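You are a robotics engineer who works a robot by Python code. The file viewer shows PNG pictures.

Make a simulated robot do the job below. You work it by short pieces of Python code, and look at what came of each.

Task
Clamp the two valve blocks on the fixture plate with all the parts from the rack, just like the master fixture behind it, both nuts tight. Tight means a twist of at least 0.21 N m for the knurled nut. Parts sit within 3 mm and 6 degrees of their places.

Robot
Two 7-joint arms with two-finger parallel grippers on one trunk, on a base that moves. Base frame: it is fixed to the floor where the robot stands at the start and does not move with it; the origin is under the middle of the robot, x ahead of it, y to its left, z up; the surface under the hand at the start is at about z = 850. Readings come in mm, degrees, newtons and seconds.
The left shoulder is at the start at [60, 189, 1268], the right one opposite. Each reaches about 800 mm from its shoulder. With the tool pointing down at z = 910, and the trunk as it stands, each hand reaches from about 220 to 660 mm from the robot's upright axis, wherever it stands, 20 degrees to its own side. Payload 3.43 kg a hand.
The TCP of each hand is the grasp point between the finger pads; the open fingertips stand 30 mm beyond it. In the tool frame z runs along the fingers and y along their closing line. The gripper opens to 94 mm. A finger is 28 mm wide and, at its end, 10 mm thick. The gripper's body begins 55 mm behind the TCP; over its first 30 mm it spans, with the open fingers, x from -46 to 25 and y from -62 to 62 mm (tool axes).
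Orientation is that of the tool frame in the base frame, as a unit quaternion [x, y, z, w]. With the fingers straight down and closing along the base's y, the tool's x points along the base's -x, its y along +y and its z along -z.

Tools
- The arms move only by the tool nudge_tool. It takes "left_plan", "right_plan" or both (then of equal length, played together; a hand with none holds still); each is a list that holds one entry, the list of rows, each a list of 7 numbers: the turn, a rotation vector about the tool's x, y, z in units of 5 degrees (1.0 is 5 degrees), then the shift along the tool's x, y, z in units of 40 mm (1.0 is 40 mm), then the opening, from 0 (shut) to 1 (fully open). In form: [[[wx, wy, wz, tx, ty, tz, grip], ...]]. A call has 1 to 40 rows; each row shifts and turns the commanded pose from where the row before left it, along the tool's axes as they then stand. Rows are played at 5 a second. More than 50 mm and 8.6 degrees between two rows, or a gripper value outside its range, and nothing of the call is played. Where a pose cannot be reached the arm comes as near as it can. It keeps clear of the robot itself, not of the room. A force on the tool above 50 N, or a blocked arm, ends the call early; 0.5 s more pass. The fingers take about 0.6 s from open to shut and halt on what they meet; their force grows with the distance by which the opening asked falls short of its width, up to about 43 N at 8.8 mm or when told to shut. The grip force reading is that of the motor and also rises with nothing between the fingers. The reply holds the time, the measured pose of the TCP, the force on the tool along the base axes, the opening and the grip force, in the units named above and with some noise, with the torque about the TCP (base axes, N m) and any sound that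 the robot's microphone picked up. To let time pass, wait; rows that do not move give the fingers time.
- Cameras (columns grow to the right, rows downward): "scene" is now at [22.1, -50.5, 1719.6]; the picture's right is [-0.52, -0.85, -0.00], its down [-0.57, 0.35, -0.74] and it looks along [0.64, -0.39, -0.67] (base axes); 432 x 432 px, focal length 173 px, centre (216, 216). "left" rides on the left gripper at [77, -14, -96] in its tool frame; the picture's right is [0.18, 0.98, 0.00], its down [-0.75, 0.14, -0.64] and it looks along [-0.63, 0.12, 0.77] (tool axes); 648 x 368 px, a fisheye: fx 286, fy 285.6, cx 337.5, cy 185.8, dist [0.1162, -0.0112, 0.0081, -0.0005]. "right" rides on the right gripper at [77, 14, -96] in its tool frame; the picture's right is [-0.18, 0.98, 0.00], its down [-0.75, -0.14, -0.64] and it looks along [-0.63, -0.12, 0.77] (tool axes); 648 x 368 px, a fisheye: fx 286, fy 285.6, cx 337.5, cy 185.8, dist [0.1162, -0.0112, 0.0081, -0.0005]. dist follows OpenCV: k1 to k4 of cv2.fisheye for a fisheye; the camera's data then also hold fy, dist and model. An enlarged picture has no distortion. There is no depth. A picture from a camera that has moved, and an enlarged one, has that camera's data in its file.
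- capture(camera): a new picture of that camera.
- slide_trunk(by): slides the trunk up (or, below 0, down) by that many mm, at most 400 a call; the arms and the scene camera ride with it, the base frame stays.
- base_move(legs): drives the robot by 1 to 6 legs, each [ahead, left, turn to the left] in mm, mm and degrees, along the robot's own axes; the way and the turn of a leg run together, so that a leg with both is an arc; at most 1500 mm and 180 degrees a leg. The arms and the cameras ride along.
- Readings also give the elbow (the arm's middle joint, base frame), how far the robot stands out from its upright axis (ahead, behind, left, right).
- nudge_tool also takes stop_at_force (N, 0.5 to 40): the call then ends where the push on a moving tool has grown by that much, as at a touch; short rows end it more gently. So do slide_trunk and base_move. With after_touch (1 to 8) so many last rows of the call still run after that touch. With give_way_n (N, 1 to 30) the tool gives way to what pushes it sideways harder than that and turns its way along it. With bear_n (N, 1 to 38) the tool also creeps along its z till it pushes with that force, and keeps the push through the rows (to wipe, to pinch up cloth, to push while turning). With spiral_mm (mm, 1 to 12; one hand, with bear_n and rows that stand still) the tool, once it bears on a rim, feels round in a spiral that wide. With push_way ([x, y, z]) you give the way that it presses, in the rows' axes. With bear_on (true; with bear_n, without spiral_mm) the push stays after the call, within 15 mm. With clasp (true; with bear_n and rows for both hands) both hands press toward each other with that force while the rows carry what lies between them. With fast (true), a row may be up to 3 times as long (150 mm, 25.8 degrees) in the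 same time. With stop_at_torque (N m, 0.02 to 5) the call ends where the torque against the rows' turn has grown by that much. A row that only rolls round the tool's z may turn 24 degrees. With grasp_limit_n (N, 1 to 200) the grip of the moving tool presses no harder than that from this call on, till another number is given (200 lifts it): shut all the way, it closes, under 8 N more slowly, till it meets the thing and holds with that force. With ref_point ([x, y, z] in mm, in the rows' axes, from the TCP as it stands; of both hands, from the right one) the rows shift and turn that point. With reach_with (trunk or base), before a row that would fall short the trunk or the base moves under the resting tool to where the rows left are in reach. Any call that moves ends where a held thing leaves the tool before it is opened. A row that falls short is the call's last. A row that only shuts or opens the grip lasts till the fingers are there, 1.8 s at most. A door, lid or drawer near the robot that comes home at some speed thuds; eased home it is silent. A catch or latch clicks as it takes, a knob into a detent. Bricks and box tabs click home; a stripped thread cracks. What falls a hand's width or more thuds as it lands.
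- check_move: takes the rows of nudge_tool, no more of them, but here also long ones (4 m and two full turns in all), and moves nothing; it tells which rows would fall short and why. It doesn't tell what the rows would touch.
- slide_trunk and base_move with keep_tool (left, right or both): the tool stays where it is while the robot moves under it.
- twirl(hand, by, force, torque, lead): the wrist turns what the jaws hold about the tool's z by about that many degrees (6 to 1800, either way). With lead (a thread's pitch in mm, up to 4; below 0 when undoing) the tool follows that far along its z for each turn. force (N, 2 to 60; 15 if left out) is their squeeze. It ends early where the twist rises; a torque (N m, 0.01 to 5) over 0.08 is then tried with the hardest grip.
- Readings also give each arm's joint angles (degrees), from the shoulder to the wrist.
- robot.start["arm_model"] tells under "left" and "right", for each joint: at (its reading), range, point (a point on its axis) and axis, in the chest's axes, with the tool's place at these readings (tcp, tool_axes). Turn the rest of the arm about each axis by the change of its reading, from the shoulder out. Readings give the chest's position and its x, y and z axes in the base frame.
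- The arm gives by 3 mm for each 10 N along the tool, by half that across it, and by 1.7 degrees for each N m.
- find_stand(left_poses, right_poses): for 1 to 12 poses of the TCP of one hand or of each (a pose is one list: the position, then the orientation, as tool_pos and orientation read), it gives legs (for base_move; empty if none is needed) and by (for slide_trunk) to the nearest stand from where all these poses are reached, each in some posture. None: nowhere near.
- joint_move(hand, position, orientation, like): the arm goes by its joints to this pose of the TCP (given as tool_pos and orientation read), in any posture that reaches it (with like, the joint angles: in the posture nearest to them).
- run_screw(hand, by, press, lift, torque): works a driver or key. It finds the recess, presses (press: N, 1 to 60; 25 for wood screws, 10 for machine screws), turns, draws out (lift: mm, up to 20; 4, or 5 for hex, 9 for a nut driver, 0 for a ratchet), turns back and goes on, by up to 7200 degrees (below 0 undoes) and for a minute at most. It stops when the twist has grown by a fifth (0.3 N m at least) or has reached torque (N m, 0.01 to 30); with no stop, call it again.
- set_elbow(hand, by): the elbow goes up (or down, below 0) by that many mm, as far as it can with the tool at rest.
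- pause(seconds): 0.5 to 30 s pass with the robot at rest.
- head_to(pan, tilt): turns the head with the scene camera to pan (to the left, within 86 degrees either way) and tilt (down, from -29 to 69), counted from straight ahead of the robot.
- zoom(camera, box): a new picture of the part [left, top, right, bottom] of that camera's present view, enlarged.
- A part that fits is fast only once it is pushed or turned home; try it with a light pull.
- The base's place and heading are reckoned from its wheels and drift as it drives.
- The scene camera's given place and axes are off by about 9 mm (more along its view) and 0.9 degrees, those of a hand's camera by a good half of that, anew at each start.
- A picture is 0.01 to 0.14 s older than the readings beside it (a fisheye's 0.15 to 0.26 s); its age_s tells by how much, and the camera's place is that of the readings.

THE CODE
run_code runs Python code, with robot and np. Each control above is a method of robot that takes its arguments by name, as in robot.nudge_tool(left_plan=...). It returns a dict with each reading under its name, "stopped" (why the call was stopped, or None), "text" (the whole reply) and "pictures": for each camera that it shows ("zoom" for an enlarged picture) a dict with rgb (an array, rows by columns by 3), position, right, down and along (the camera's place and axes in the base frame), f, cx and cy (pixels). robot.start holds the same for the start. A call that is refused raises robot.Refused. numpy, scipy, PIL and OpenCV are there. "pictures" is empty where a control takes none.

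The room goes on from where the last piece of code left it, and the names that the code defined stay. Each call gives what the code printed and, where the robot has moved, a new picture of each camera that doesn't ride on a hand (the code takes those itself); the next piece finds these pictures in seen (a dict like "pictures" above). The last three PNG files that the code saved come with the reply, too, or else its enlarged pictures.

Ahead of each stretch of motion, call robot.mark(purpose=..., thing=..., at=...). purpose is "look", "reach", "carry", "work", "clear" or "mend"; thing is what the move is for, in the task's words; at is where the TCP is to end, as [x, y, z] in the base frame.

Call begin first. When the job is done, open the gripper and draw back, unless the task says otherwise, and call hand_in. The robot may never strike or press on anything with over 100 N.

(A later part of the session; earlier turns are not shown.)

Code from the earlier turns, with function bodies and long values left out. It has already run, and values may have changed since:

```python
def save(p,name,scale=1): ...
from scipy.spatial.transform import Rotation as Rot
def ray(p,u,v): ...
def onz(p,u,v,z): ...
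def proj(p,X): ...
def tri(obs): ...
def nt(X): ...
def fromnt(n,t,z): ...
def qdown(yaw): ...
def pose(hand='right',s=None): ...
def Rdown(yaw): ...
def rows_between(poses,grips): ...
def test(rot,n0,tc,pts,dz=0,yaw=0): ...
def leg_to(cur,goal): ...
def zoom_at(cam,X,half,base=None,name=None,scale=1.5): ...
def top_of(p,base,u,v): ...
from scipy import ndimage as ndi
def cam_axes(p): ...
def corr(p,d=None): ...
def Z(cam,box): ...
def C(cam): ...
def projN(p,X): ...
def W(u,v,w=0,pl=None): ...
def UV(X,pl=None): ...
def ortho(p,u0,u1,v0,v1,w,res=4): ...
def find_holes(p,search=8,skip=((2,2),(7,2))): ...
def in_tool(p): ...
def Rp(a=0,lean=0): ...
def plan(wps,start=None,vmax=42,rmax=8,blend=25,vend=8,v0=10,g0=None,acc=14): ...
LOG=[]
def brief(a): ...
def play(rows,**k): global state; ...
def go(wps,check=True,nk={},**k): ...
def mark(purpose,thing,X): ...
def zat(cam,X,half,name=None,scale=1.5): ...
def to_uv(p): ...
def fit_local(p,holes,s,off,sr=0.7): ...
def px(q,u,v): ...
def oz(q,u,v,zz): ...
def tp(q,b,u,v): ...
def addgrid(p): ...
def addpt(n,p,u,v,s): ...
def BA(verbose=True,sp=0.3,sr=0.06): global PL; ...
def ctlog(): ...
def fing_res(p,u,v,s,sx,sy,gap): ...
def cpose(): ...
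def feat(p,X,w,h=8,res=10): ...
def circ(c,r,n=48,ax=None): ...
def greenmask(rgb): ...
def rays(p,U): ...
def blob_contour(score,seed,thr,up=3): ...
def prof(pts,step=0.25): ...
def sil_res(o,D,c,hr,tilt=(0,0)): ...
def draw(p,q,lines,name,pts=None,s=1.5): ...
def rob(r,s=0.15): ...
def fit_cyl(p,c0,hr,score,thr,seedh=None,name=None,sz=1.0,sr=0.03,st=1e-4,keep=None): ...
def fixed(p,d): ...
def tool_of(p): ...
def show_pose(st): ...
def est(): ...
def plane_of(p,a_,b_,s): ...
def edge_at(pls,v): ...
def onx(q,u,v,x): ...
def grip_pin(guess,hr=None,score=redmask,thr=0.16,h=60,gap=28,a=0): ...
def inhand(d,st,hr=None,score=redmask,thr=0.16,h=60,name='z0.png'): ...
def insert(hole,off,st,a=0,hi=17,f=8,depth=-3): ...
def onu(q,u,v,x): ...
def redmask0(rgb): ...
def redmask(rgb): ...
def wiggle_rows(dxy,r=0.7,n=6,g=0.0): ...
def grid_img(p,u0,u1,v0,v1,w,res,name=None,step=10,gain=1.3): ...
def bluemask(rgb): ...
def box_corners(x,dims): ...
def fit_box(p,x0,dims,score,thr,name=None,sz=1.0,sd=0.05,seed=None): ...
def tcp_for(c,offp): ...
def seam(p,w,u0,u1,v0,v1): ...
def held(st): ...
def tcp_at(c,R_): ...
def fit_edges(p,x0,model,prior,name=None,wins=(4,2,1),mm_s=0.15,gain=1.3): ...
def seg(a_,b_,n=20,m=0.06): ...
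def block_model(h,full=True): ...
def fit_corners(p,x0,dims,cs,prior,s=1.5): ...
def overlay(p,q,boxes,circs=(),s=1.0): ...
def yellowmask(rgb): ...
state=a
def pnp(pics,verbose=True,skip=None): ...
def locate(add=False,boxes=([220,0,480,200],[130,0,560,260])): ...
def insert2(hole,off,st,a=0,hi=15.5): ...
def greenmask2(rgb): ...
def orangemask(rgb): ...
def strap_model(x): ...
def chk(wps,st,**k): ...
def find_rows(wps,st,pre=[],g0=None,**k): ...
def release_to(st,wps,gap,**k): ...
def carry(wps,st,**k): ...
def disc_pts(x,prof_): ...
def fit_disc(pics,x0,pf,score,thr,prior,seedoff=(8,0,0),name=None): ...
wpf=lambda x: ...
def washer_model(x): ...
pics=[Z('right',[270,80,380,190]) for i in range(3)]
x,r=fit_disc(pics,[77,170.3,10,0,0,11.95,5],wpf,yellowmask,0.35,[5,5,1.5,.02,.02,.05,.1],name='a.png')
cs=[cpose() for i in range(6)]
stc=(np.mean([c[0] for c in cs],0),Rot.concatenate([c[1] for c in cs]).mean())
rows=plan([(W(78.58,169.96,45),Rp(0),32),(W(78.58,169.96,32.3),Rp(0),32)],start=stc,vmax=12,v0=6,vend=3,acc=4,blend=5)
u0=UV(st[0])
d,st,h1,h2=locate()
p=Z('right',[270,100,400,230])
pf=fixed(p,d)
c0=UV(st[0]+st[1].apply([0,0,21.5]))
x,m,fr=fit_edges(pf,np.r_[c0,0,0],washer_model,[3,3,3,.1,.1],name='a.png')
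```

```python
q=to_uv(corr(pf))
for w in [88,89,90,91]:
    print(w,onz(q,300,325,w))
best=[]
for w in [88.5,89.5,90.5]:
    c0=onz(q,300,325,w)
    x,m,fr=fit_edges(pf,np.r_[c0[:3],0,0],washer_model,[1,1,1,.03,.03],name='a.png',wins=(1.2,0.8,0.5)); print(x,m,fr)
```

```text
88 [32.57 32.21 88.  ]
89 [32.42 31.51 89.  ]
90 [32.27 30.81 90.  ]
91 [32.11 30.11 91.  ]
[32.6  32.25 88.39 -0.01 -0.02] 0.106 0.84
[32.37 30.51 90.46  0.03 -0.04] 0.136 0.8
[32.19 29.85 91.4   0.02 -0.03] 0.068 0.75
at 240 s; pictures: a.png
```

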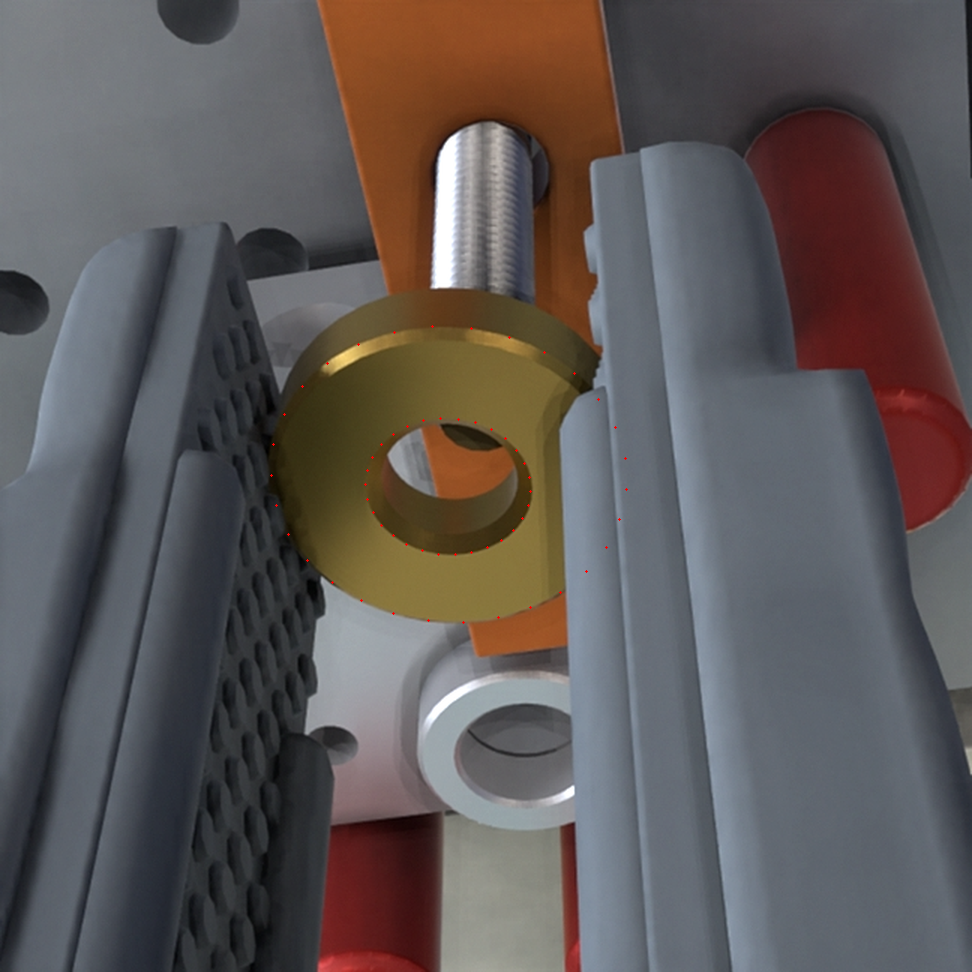

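```python
p=Z('right',[295,130,365,200]); pf=fixed(p,d); q=to_uv(corr(pf))
def arc(x,h,r,a0,a1,n=25):
    nrm=np.array([x[3],x[4],1.]); nrm/=np.linalg.norm(nrm); e1=np.cross([0,1,0],nrm); e1/=np.linalg.norm(e1); e2=np.cross(nrm,e1)
    t=np.radians(np.linspace(a0,a1,n)); return np.array(x[:3])+h*nrm+r*(np.outer(np.cos(t),e1)+np.outer(np.sin(t),e2))
def wm2(x):
    return [arc(x,-4.4,11.95,-140,-50),arc(x,0,11.3,40,120),arc(x,0,5.5,0,180),arc(x,-0.65,11.95,-130,-60),arc(x,0,11.3,-130,-60)]
for w in [89,91,93,95]:
    c0=onz(to_uv(corr(fixed(Z('right',[270,100,400,230]),d))),300,325,w)
    x,m,fr=fit_edges(pf,np.r_[c0[:3],0,0],wm2,[3,3,3,.03,.03],name='a.png',wins=(0.6,0.4,0.3),mm_s=0.08); print(w,x,m,fr)
```

```text
89 [32.05 29.32 92.22  0.02 -0.02] 0.034 1.0
91 [31.98 28.95 92.77  0.02 -0.01] 0.031 0.9
93 [31.84 28.25 93.77  0.02  0.  ] 0.05 0.84
95 [31.41 26.6  96.16  0.02  0.04] 0.073 1.0
at 240 s; pictures: a.png
```

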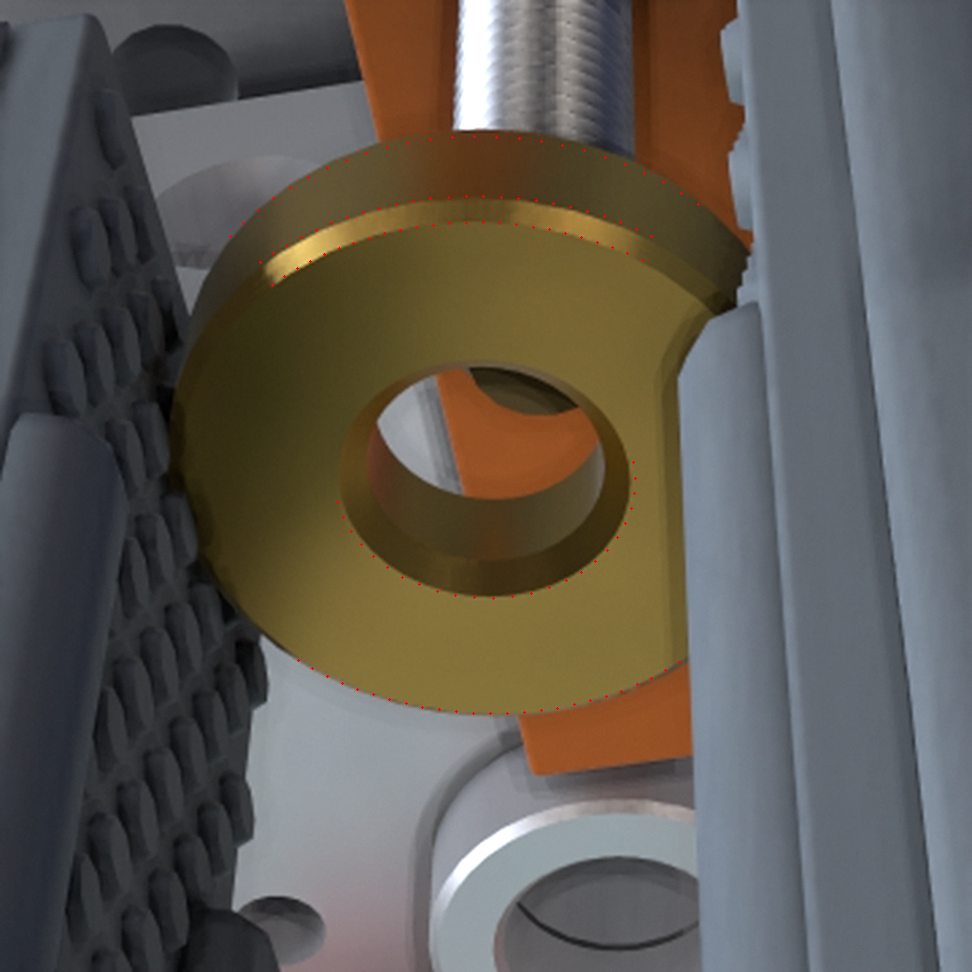

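```python
R_=Rp(0); ot=st[1].inv().apply(W(32.0,29.0,87.6)-st[0]); print(ot)
mark('carry','washer',tcp_at([30,30,56],R_))
poses=[st]+[(tcp_at([29.9,30.0,w],R_),R_) for w in [87,85.5,84,82.5,81,79,76,72,68,64,60,57]]
rows=rows_between(poses,[0]*(len(poses)-1))
a=play(rows,stop_at_force=6)
d,st,h1,h2=locate(); print(held(st),show_pose(st))
p=Z('right',[270,100,400,230]); save(p,'a.png')
```

```text
[-1.83 -0.12 22.91]
t 243.1 uvw [29.64 30.02 81.71] rot [ 0.06  0.15 -0.  ] F [ 0.7  -1.13  0.  ] Tq [-0.08 -0.03  0.01] gap 22.6 gf 42.9 stop None ["right joints allow a turn about the tool's z of: [150.0, -190.0]", 'stops so far: 1, the hardest at 69 N']
pnp n 20 d [-0.02  0.2   0.03 -2.48 -1.75 -1.19] rms 0.66
[30.13 30.92 58.41] (array([30.03, 29.1 , 81.32]), array([-0.05,  0.04, -0.07]))
at 243 s; pictures: scene, a.png
```

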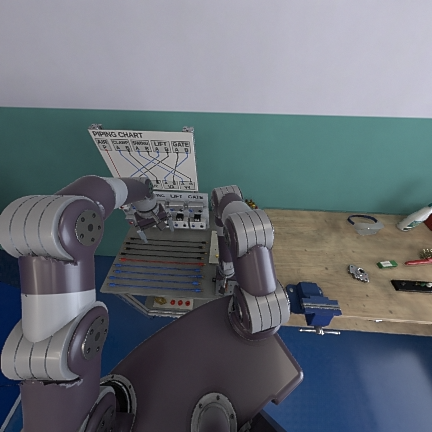

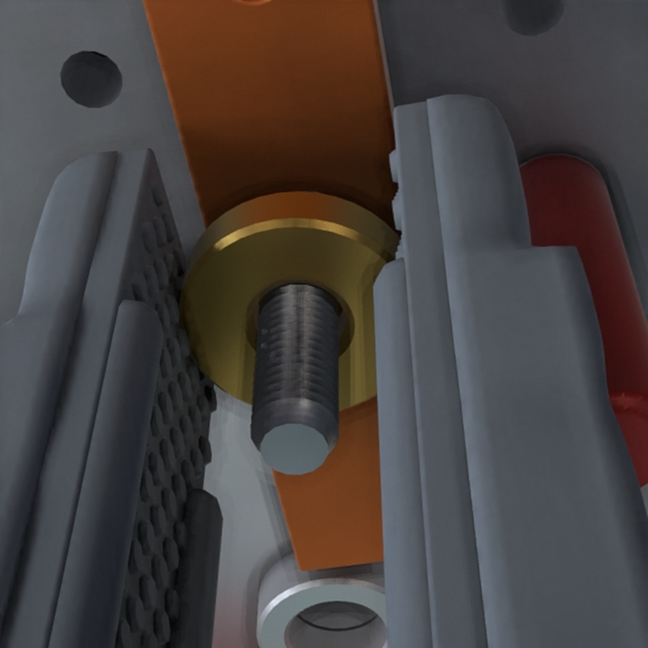

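```python
p=Z('right',[310,155,350,200]); pf=fixed(p,d); q=to_uv(corr(pf)); save(p,'a.png')
ws=np.arange(64,81,0.02)
sig=0
c=held(st)
out=[]
for du in [-1.5,-1,-0.5,0,0.5,1,1.5]:
    P3=np.c_[np.full_like(ws,30+du),np.full_like(ws,30.5-np.sqrt(16-du*du)),ws]; U=projN(q,P3)
    g=ndi.map_coordinates(p['rgb'].astype(float).mean(2),[U[:,1],U[:,0]],order=1); g=g-ndi.gaussian_filter1d(g,60)
    per=np.arange(0.6,4,0.01); A=np.abs(np.exp(2j*np.pi*ws[None,:]/per[:,None])@(g*np.hanning(len(g)))); out.append(per[A.argmax()])
print(out)
```

```text
[np.float64(1.2500000000000004), np.float64(1.2500000000000004), np.float64(1.2600000000000007), np.float64(1.2800000000000007), np.float64(1.2500000000000004), np.float64(1.2600000000000007), np.float64(1.2500000000000004)]
at 243 s; pictures: a.png
```

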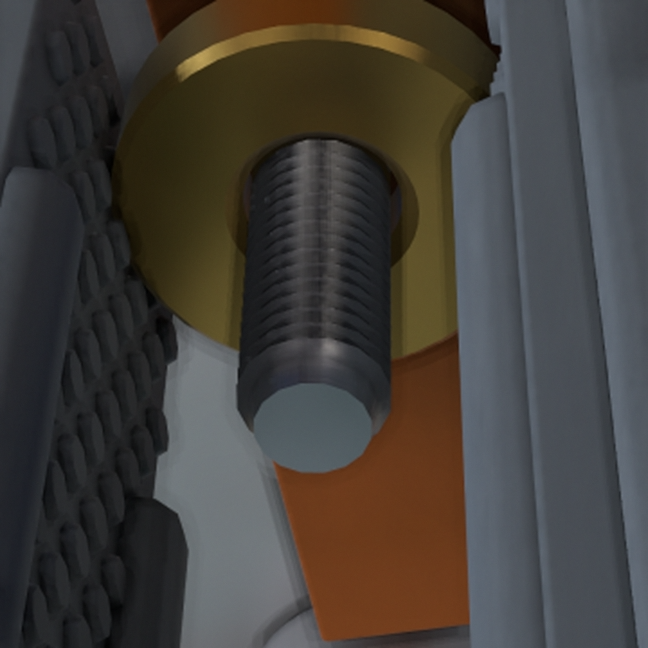

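```python
u0=UV(st[0])
mark('clear','washer',W(u0[0],u0[1],130))
st2=(st[0]+np.array([0,0,-2.5]),st[1])
pre=rows_between([st,st2],[0])+[[0,0,0,0,0,0,32/94.2]]
wps=[(W(u0[0],u0[1],140),None,36),(W(28,182.3,110),Rp(0,0),44),(W(28,182.3,60),Rp(0,0),44)]
rows=find_rows(wps,st2,pre,32/94.2,vend=5)
mark('reach','knurled nut',W(28,182.3,60))
a=play(rows)
print(show_pose(est()))
p=Z('right',[260,70,390,200]); save(p,'a.png')
zat('left',W(30,30,50),14,'b.png')
```

```text
t 246.1 uvw [ 28.13 182.49  60.21] rot [-0.11 -0.04  0.1 ] F [-0.28 -0.14 -0.2 ] Tq [-0.04 -0.04  0.02] gap 43.7 gf 0.0 stop None ["right joints allow a turn about the tool's z of: [160.0, -210.0]", 'stops so far: 1, the hardest at 69 N']
(array([ 28.14, 182.95,  59.95]), array([-0.12, -0.06,  0.02]))
at 246 s; pictures: scene, a.png, b.png
```

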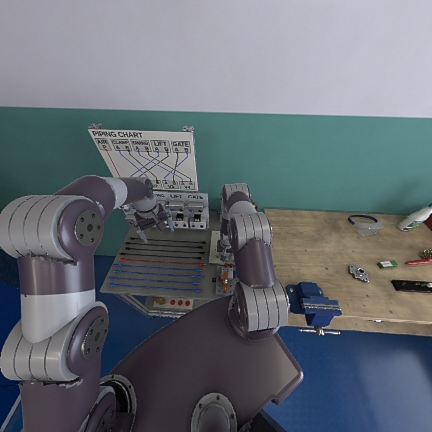

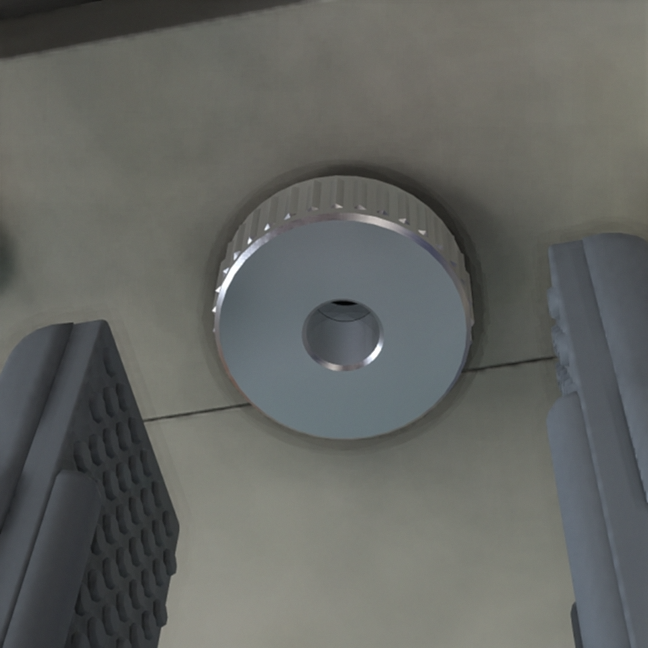

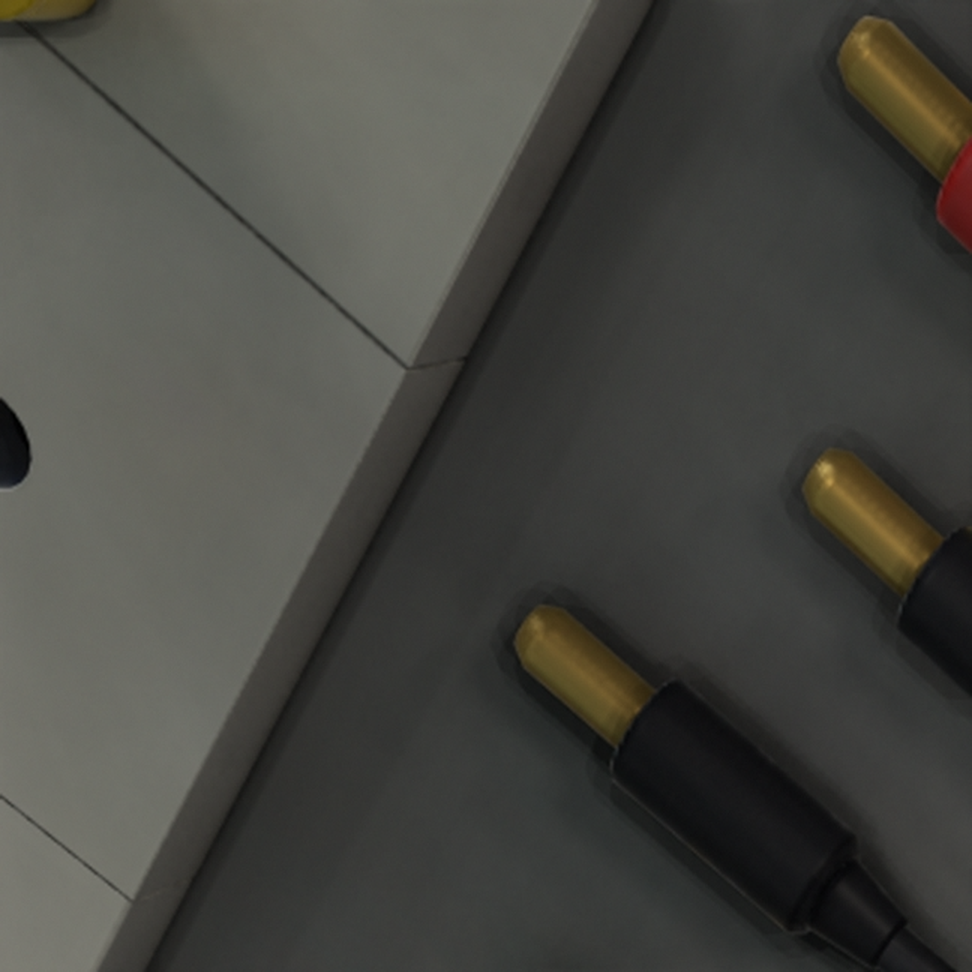

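```python
p=Z('right',[285,95,375,185]); q=to_uv(corr(p)); stc=tool_of(p); print(show_pose(stc))
def nut_model(x):
    # x: u,v,wtop,tu,tv,Rtop,rb,thick,Rk
    return [arc(x,0,x[5],10,170,40),arc(x,0,x[5],-150,-30,30),arc(x,0,x[6],0,180,25),arc(x,-x[7],x[8],-130,-50,25)]
p0=Z('right',[260,70,390,200]); q0=to_uv(corr(p0))
for w in [14,15,16]:
    c=onz(q0,343,335,w); print(c,[np.linalg.norm(onz(q0,a_,b_,w)-c).round(2) for a_,b_ in [(221,335),(466,330),(345,438),(345,221),(303,335),(383,335)]])
c=onz(q0,343,335,15.3)
x,m,fr=fit_edges(p,np.r_[c,0,0,14.3,4.7,9,15],nut_model,[2,2,.05,.005,.005,1,1,2,.3],name='a.png',wins=(0.8,0.5,0.3),mm_s=0.08); print(x,m,fr)
zat('scene',W(100,40,50),20,'b.png')
```

```text
(array([ 28.16, 183.41,  59.69]), array([-0.13, -0.08, -0.05]))
[ 29.43 184.71  14.  ] [np.float64(14.2), np.float64(14.32), np.float64(14.42), np.float64(14.2), np.float64(4.66), np.float64(4.66)]
[ 29.3  184.15  15.  ] [np.float64(14.1), np.float64(14.21), np.float64(14.31), np.float64(14.1), np.float64(4.62), np.float64(4.62)]
[ 29.17 183.59  16.  ] [np.float64(13.99), np.float64(14.11), np.float64(14.21), np.float64(14.0), np.float64(4.59), np.float64(4.59)]
[ 29.29 184.12  15.3   -0.    -0.    14.26   4.71  10.33  14.92] 0.025 1.0
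at 246 s; pictures: a.png, b.png
```

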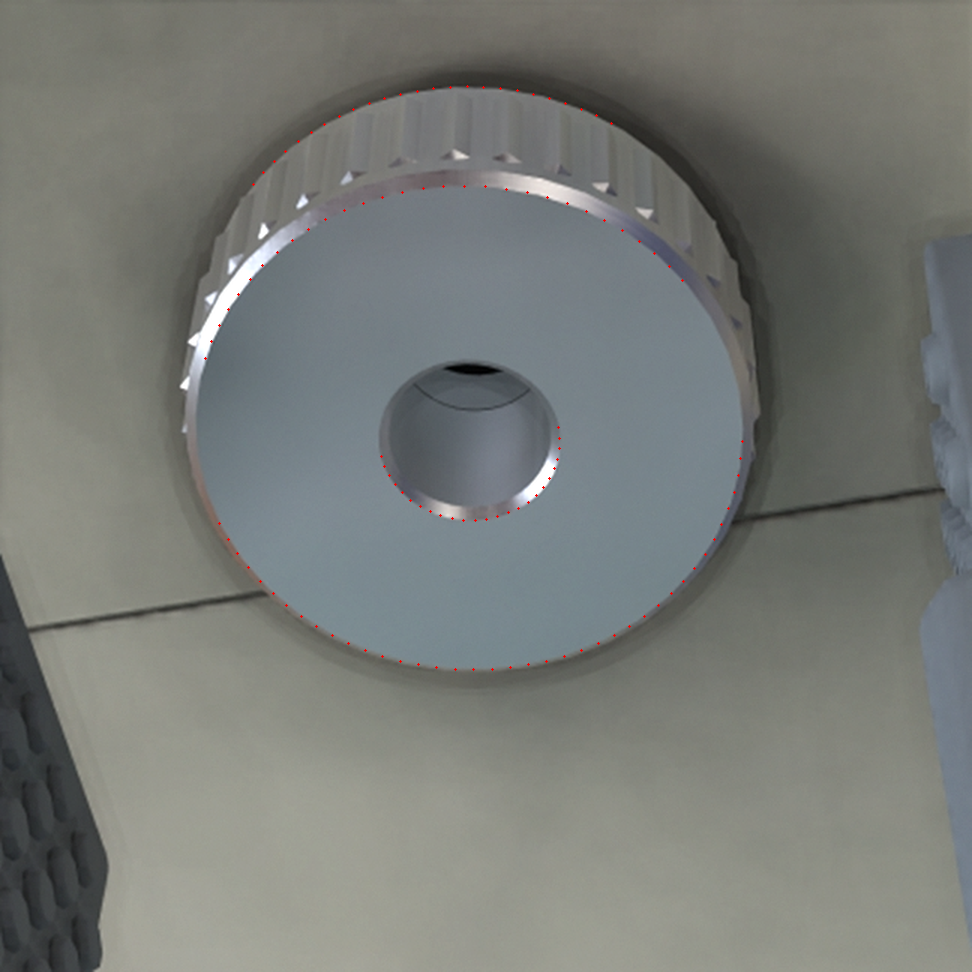

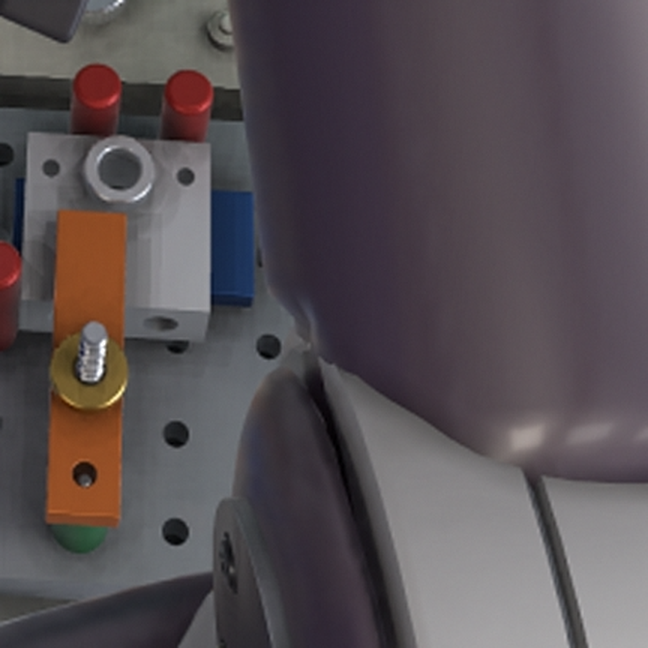

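```python
mark('reach','knurled nut',W(29.3,184.1,36))
rows=plan([(W(29.3,184.1,47),Rp(0),40),(W(29.3,184.1,36.2),Rp(0),40)],start=stc,vmax=12,v0=6,vend=3,acc=4,blend=5)
a=play(rows+[[0,0,0,0,0,0,0]])
p=Z('right',[270,100,400,230]); save(p,'a.png'); print(show_pose(est()))
```

```text
t 247.5 uvw [ 28.77 183.54  37.01] rot [-0.04  0.11  0.1 ] F [ 0.07  0.21 -0.1 ] Tq [0.01 0.01 0.01] gap 28.9 gf 42.6 stop None ["right joints allow a turn about the tool's z of: [160.0, -220.0]", 'stops so far: 1, the hardest at 69 N']
(array([ 28.84, 183.42,  37.14]), array([-0.07,  0.16,  0.08]))
at 248 s; pictures: scene, a.png
```

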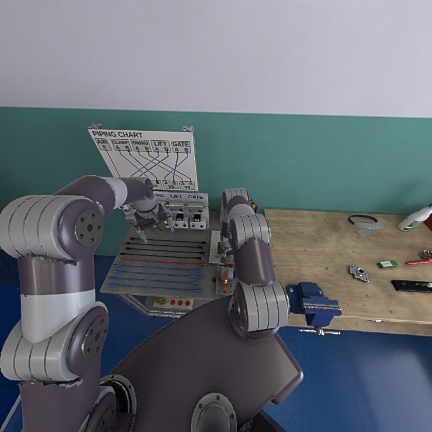

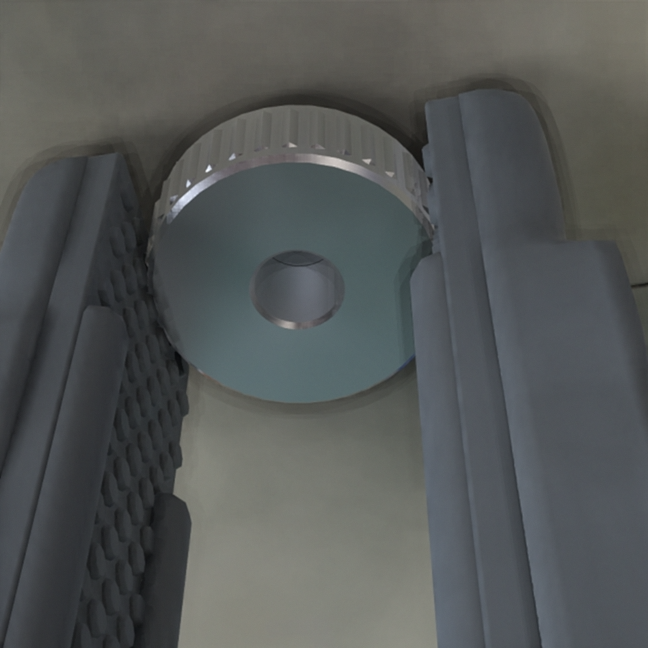

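```python
def nut_fit(pf,st,z0=21.8,name='a.png',sw=1.0):
    c=UV(st[0]+st[1].apply([0,0,z0]))
    ang=np.degrees(np.arctan2(*(UV(st[0]+st[1].apply([10,0,0]))-UV(st[0]))[1::-1]))  # way toward the camera
    mod=lambda x: [arc(x,0,14.26,ang+140,ang+230,30),arc(x,0,14.26,ang-50,ang+45,30),arc(x,0,4.71,ang+90,ang+270,25),arc(x,-10.33,14.92,ang-40,ang+40,25)]
    return fit_edges(pf,np.r_[c,0,0],mod,[3,3,sw,.02,.02],name=name,wins=(1.0,0.6,0.3),mm_s=0.08)
p=Z('right',[285,110,375,200]); stc=tool_of(p); x,m,fr=nut_fit(p,stc,name=None,sw=3); print(x,m,fr,stc[1].inv().apply(W(*x[:3])-stc[0]))
st=est(); u0=UV(st[0])
mark('carry','knurled nut',W(30,30,126))
a=carry([(W(u0[0],u0[1],120),Rp(0),0),(W(30,30,155),Rp(0),0),(W(30,30,127),Rp(0),0)],st,vend=4)
d,st,h1,h2=locate(); print(show_pose(st))
p=Z('right',[285,110,375,200]); pf=fixed(p,d); x,m,fr=nut_fit(pf,st,sw=3); print(x,m,fr,st[1].inv().apply(W(*x[:3])-st[0]))
save(Z('right',[250,60,400,210]),'b.png')
```

```text
[ 28.75 182.59  16.89   0.    -0.  ] 0.013 1.0 [ 0.62  0.14 20.4 ]
t 250.0 uvw [ 27.8   29.75 127.61] rot [ 0.41 -0.08  0.1 ] F [ 0.14  0.14 -0.7 ] Tq [0.01 0.03 0.01] gap 28.9 gf 42.9 stop None ["right joints allow a turn about the tool's z of: [310.0, -350.0]", 'stops so far: 1, the hardest at 69 N']
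pnp n 22 d [ 0.08  0.04 -0.04 -0.3  -1.66  0.99] rms 0.54
(array([ 28.63,  29.78, 125.84]), array([ 0.19, -0.01,  0.05]))
[ 28.55  29.27 105.15  -0.01  -0.01] 0.02 1.0 [ 0.51  0.15 20.69]
at 250 s; pictures: scene, a.png, b.png
```

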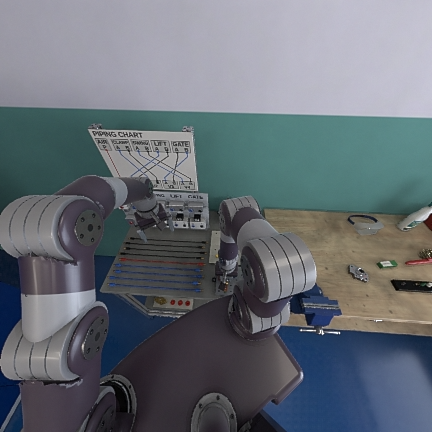

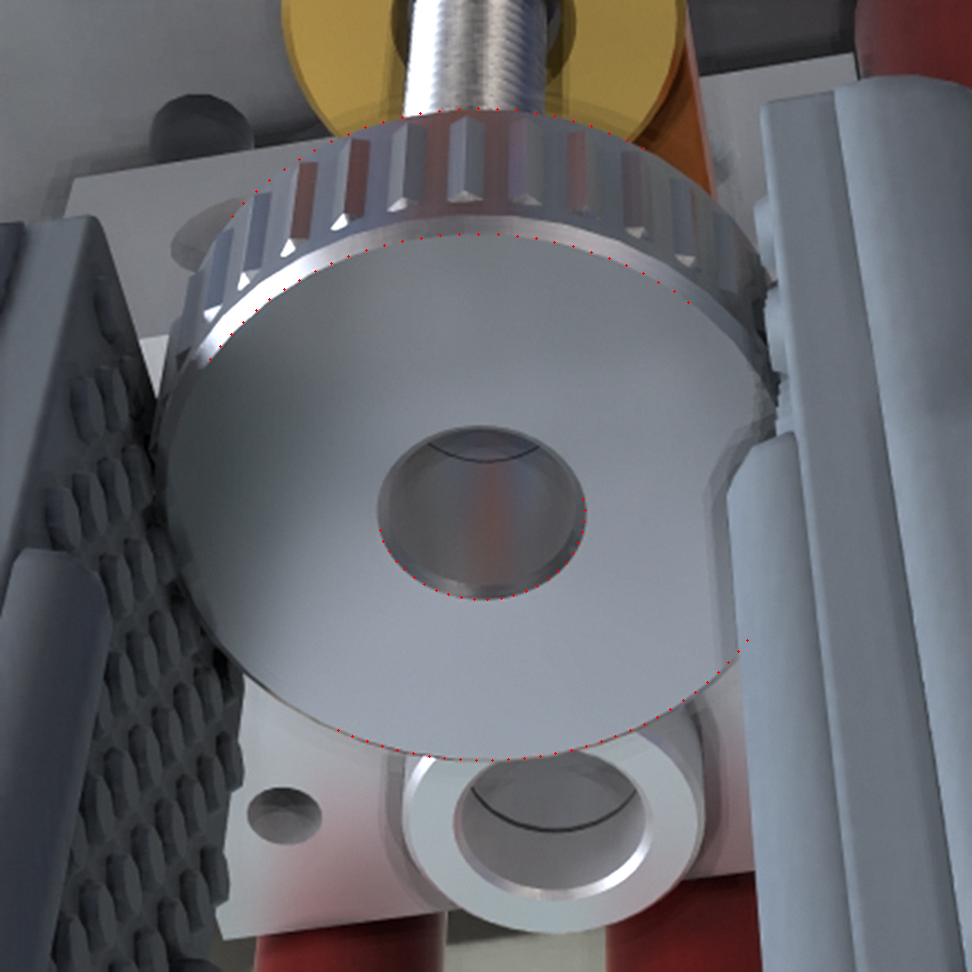

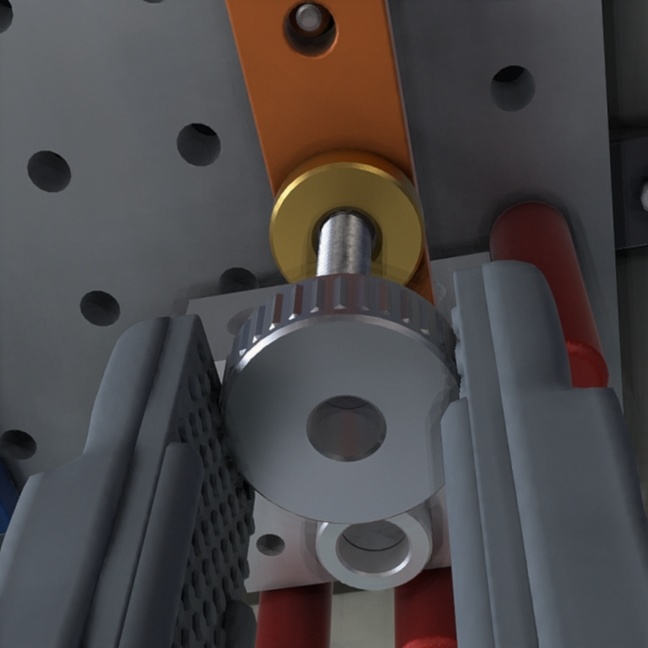

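```python
R_=Rp(0); ot=np.array([0.25,0.12,37.0]); print(held(st))
mark('carry','knurled nut',tcp_at([30,30,78],R_))
poses=[st]+[(tcp_at([30,30.0,w],R_),R_) for w in [88,86.5,85,84,83,82,81,80,79,78,77,76,75,74]]
rows=rows_between(poses,[0]*(len(poses)-1))
a=play(rows,stop_at_force=4)
print(a['text'][:600])
d,st,h1,h2=locate(); print(held(st),show_pose(st))
p=Z('right',[270,100,400,230]); save(p,'a.png')
```

```text
[28.64 29.53 88.84]
t 252.1 uvw [ 31.13  30.37 120.01] rot [ 0.09 -0.21  0.1 ] F [-0.71 -0.85  1.1 ] Tq [-0.01  0.04  0.02] gap 28.9 gf 42.8 stop stopped in row 8 (right hand): the force on the tool changed by as much as was asked; the commanded pose now lies on the row's line, as far along as the tool got ["right joints allow a turn about the tool's z of: [320.0, -350.0]", 'stops so far: 1, the hardest at 69 N', "stopped in row 8 (right hand): the force on the tool changed by as much as was asked; the commanded pose now lies on the row's line, as far along as the tool got"]
clock: 252.1
left_tool_pos: [538.8, -571.5, 1251.5]
left_orientation: [-0.636, 0.772, 0.0, -0.001]
left_force: [-0.2, -0.7, 0.7]
left_wrist_torque: [-0.02, 0.02, 0.03]
left_finger_gap: 94.2
left_grasp_force: 0.0
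left_joint angles: [-30.8, 45.5, -11.8, 92.1, -0.1, 54.3, 30.8]
left_elbow: [376.7, -754.7, 1584.8]
right_tool_pos: [693.4, -810.1, 986.6]
right_orientation: [-0.384, 0.923, 0.0, 0.002]
right_force: [-1.1, -0.1, 1.1]
right_wrist_torque: [0.02, 0.03, 0.02]
right_finger_gap: 28.9
right_grasp_force: 42.8
right_joint angles: [16.6, 6.5, 92.3, 80.2, -14.0, 0.8, 31.2]
right_elbow: [672.7, -8
pnp n 22 d [ 0.01  0.05  0.09 -0.71 -0.84 -0.66] rms 0.53
[31.   30.27 82.57] (array([ 31.11,  30.43, 119.57]), array([ 0.02, -0.15,  0.03]))
at 252 s; pictures: scene, a.png
```

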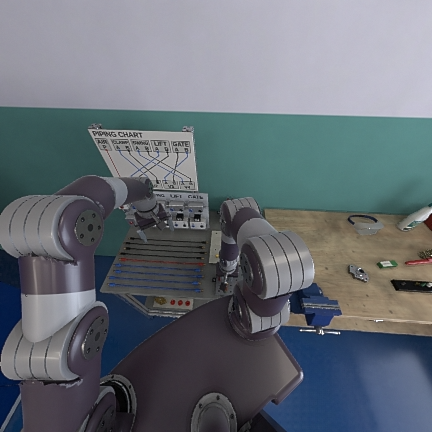

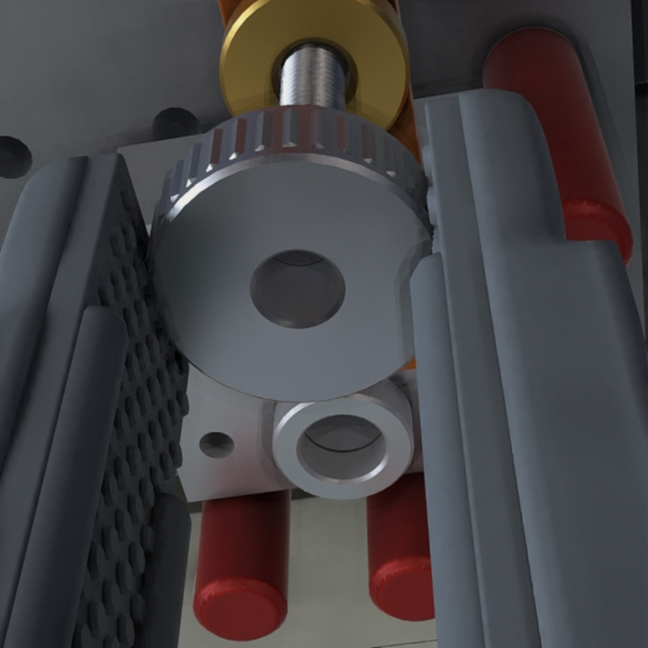

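```python
c=held(st); dv=st[1].inv().apply(W(30,30,c[2])-W(*c))[:2]; print(dv)
rows=[[0,0,0,dv[0]/80,dv[1]/80,0,0]]*2+[[0,0,0,0,0,0,0]]*5
a=play(rows,bear_n=4)
d,st,h1,h2=locate(); print(held(st),show_pose(st))
p=Z('right',[270,100,400,230]); save(p,'a.png')
```

```text
[0.27 1.  ]
t 253.7 uvw [ 30.84  30.09 119.91] rot [ 0.09 -0.21  0.1 ] F [-2.19  0.22  1.9 ] Tq [-0.04  0.06 -0.01] gap 28.9 gf 42.9 stop None ["right joints allow a turn about the tool's z of: [320.0, -350.0]", 'stops so far: 1, the hardest at 69 N']
pnp n 22 d [ 0.02  0.11  0.04  0.02 -1.86 -0.74] rms 0.57
[30.59 29.83 82.  ] (array([ 30.71,  30.02, 119.  ]), array([-0.  , -0.1 ,  0.03]))
at 254 s; pictures: scene, a.png
```

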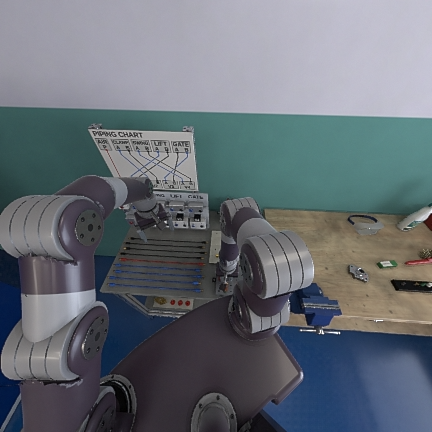

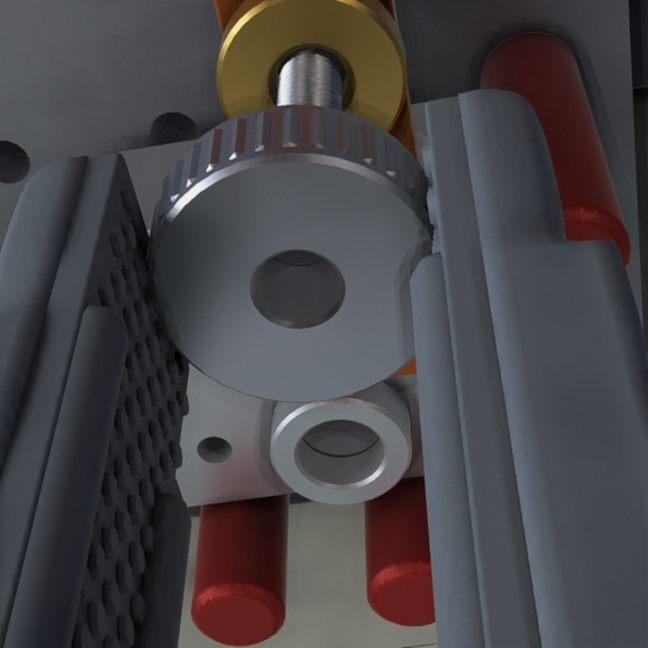

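```python
p=Z('right',[290,95,385,190]); pf=fixed(p,d); q=to_uv(corr(pf))
def stud_model(x):
    c=np.array([x[0],30.0]); dv=c-q['position'][:2]; n_=np.array([dv[1],-dv[0]])/np.linalg.norm(dv)
    return [np.c_[np.tile(c+s_*x[1]*n_,(15,1)),np.linspace(54,62,15)] for s_ in (-1,1)]
print(fit_edges(pf,np.array([30,4.]),stud_model,[2,.5],name='a.png',wins=(1,0.5)))
x,m,fr=nut_fit(pf,st,z0=21,sw=3,name=None); print(x,m,fr,st[1].inv().apply(W(*x[:3])-st[0]))
print(UV(W(0,0,0)+np.array(state['right_force'])))
```

```text
(array([29.85,  4.14]), 0.074, 0.79)
[30.58 29.56 98.23 -0.01 -0.01] 0.024 1.0 [ 0.49  0.13 20.78]
[-2.19  0.22  1.9 ]
at 254 s; pictures: a.png
```

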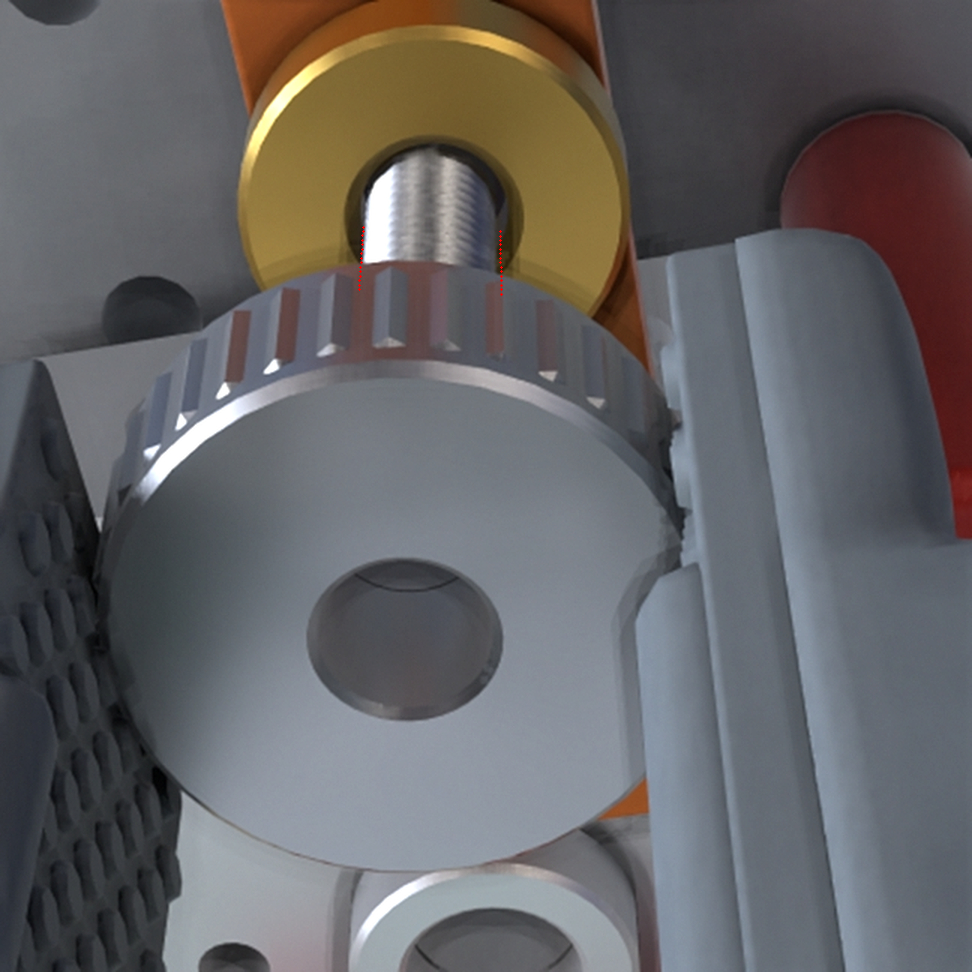

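```python
dv=st[1].inv().apply(W(29.9,30.0,0)-W(30.6,29.8,0))[:2]; print(dv)
rows=[[0,0,0,dv[0]/40,dv[1]/40,0,0]]+[[0,0,0,0,0,0,0]]*6
a=play(rows,bear_n=6)
d,st,h1,h2=locate(); print(held(st),show_pose(st))
p=Z('right',[270,100,400,230]); save(p,'a.png')
```

```text
[-0.2  0.7]
t 255.4 uvw [ 30.84  29.66 109.01] rot [ 0.09 -0.21  0.1 ] F [ 0.56 -0.85 -1.4 ] Tq [-0.01  0.01  0.02] gap 28.9 gf 43.1 stop None ["right joints allow a turn about the tool's z of: [310.0, -350.0]", 'stops so far: 1, the hardest at 69 N']
pnp n 21 d [-0.03  0.08 -0.02 -1.25  0.09 -1.65] rms 0.55
[30.37 29.78 73.31] (array([ 30.44,  29.95, 110.31]), array([ 0.07, -0.12,  0.01]))
at 255 s; pictures: scene, a.png
```

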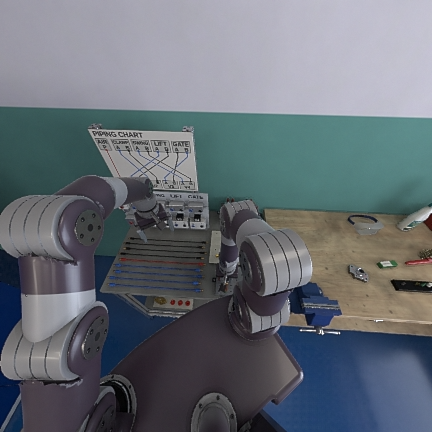

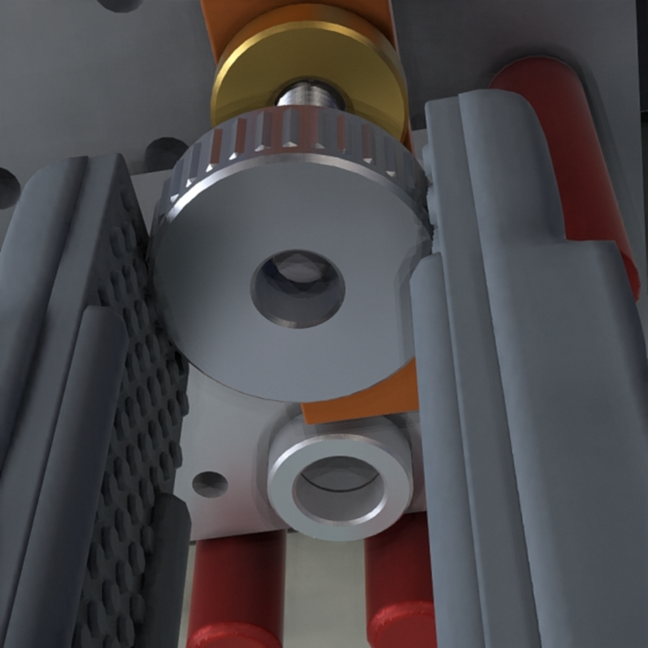

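```python
mark('carry','knurled nut',tcp_at([30,30,52],R_))
poses=[st]+[(tcp_at([30.1,29.9,w],R_),R_) for w in np.arange(71.5,50,-1.75)]
rows=rows_between(poses,[0]*(len(poses)-1))
a=play(rows,stop_at_force=4)
d,st,h1,h2=locate(); print(held(st),show_pose(st))
p=Z('right',[270,100,400,230]); save(p,'a.png')
```

```text
t 257.7 uvw [30.21 31.15 96.51] rot [ 0.15 -0.06 -0.  ] F [ 0.21  0.35 -0.4 ] Tq [-0.02 -0.01 -0.01] gap 28.9 gf 42.7 stop stopped in row 9 (right hand): the force on the tool changed by as much as was asked; the commanded pose now lies on the row's line, as far along as the tool got ["right joints allow a turn about the tool's z of: [310.0, -350.0]", 'stops so far: 1, the hardest at 69 N', "stopped in row 9 (right hand): the force on the tool changed by as much as was asked; the commanded pose now lies on the row's line, as far along as the tool got"]
pnp n 21 d [ 0.01  0.09 -0.01 -0.08 -1.16  0.48] rms 0.5
[29.9  29.7  57.56] (array([30.04, 29.96, 94.56]), array([-0.03,  0.01,  0.07]))
at 258 s; pictures: scene, a.png
```

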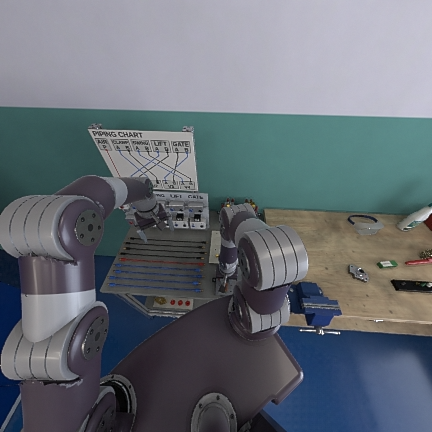

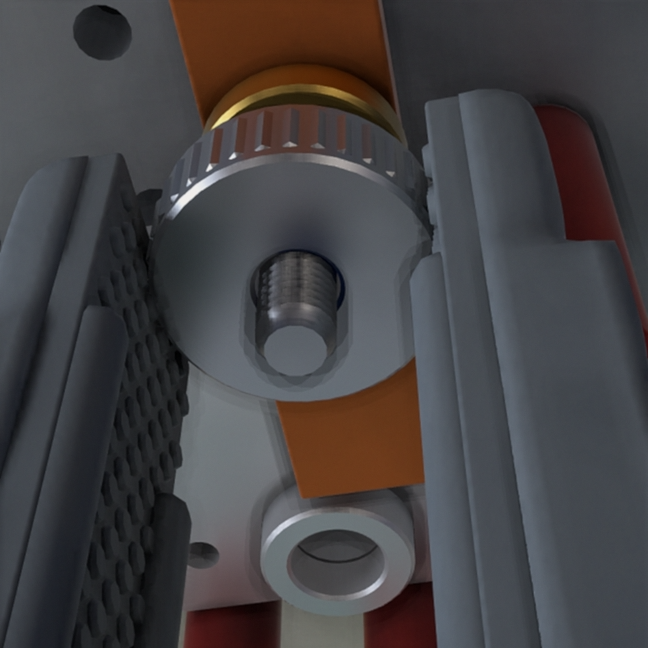

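```python
mark('work','knurled nut',W(30,30,88))
a=robot.twirl(hand='right',by=720,force=15,torque=0.35,lead=1.25); state=a; LOG.append(a); brief(a); print(a['text'][-900:])
d,st,h1,h2=locate(); print(show_pose(st))
p=Z('right',[285,110,375,200]); pf=fixed(p,d); x,m,fr=nut_fit(pf,st,z0=21,sw=3); print(x,m,fr,st[1].inv().apply(W(*x[:3])-st[0]))
save(h2,'b.png')
```

```text
t 317.1 uvw [30.64 31.29 92.21] rot [ -0.42   0.08 -47.72] F [-0.57 -0.14 -0.5 ] Tq [ 0.01  0.01 -0.01] gap 45.3 gf 0.2 stop None ['stops so far: 1, the hardest at 69 N', 'fingers rolled: 645.0', 'strokes: 9']
8, -0.09, 0.27]
left_wrist_torque: [0.02, 0.01, 0.0]
left_finger_gap: 94.2
left_grasp_force: 0.0
left_joint angles: [-30.8, 45.5, -11.8, 92.1, 0.0, 54.3, 30.8]
left_elbow: [376.7, -754.7, 1584.8]
right_tool_pos: [693.7, -809.1, 958.8]
right_orientation: [0.725, -0.688, -0.003, 0.002]
right_force: [-0.5, 0.3, -0.5]
right_mean force: [-0.27, 0.13, 0.02]
right_wrist_torque: [0.02, 0.0, -0.01]
right_finger_gap: 45.3
right_grasp_force: 0.2
right_joint angles: [17.0, 14.7, 93.2, 73.2, 160.2, 1.1, 168.8]
right_elbow: [679.9, -834.0, 1434.4]
trunk travel left (down, up): [-936.0, 54.0]
robot x, y, heading: [398.8, -1019.1, 79.1]
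stands out: [518.0, 250.0, 277.0, 304.0]
chest position: [400.3, -1016.7, 1363.0]
chest axes: [[0.1903, 0.9817, -0.0014], [-0.9817, 0.1903, 0.0009], [0.0012, 0.0012, 1.0]]
head pan, tilt: [-30.0, 50.0]
stops so far: 1, the hardest at 69 N
fingers rolled: 645.0
strokes: 9
pnp n 18 d [-0.02  0.09 -0.02  1.04 -1.34 -0.07] rms 0.5
(array([30.71, 30.28, 91.18]), array([ -0.56,   0.07, -47.75]))
[30.42 29.49 71.54  0.01 -0.  ] 0.021 1.0 [ 0.36  0.6  19.65]
at 317 s; pictures: scene, a.png, b.png
```

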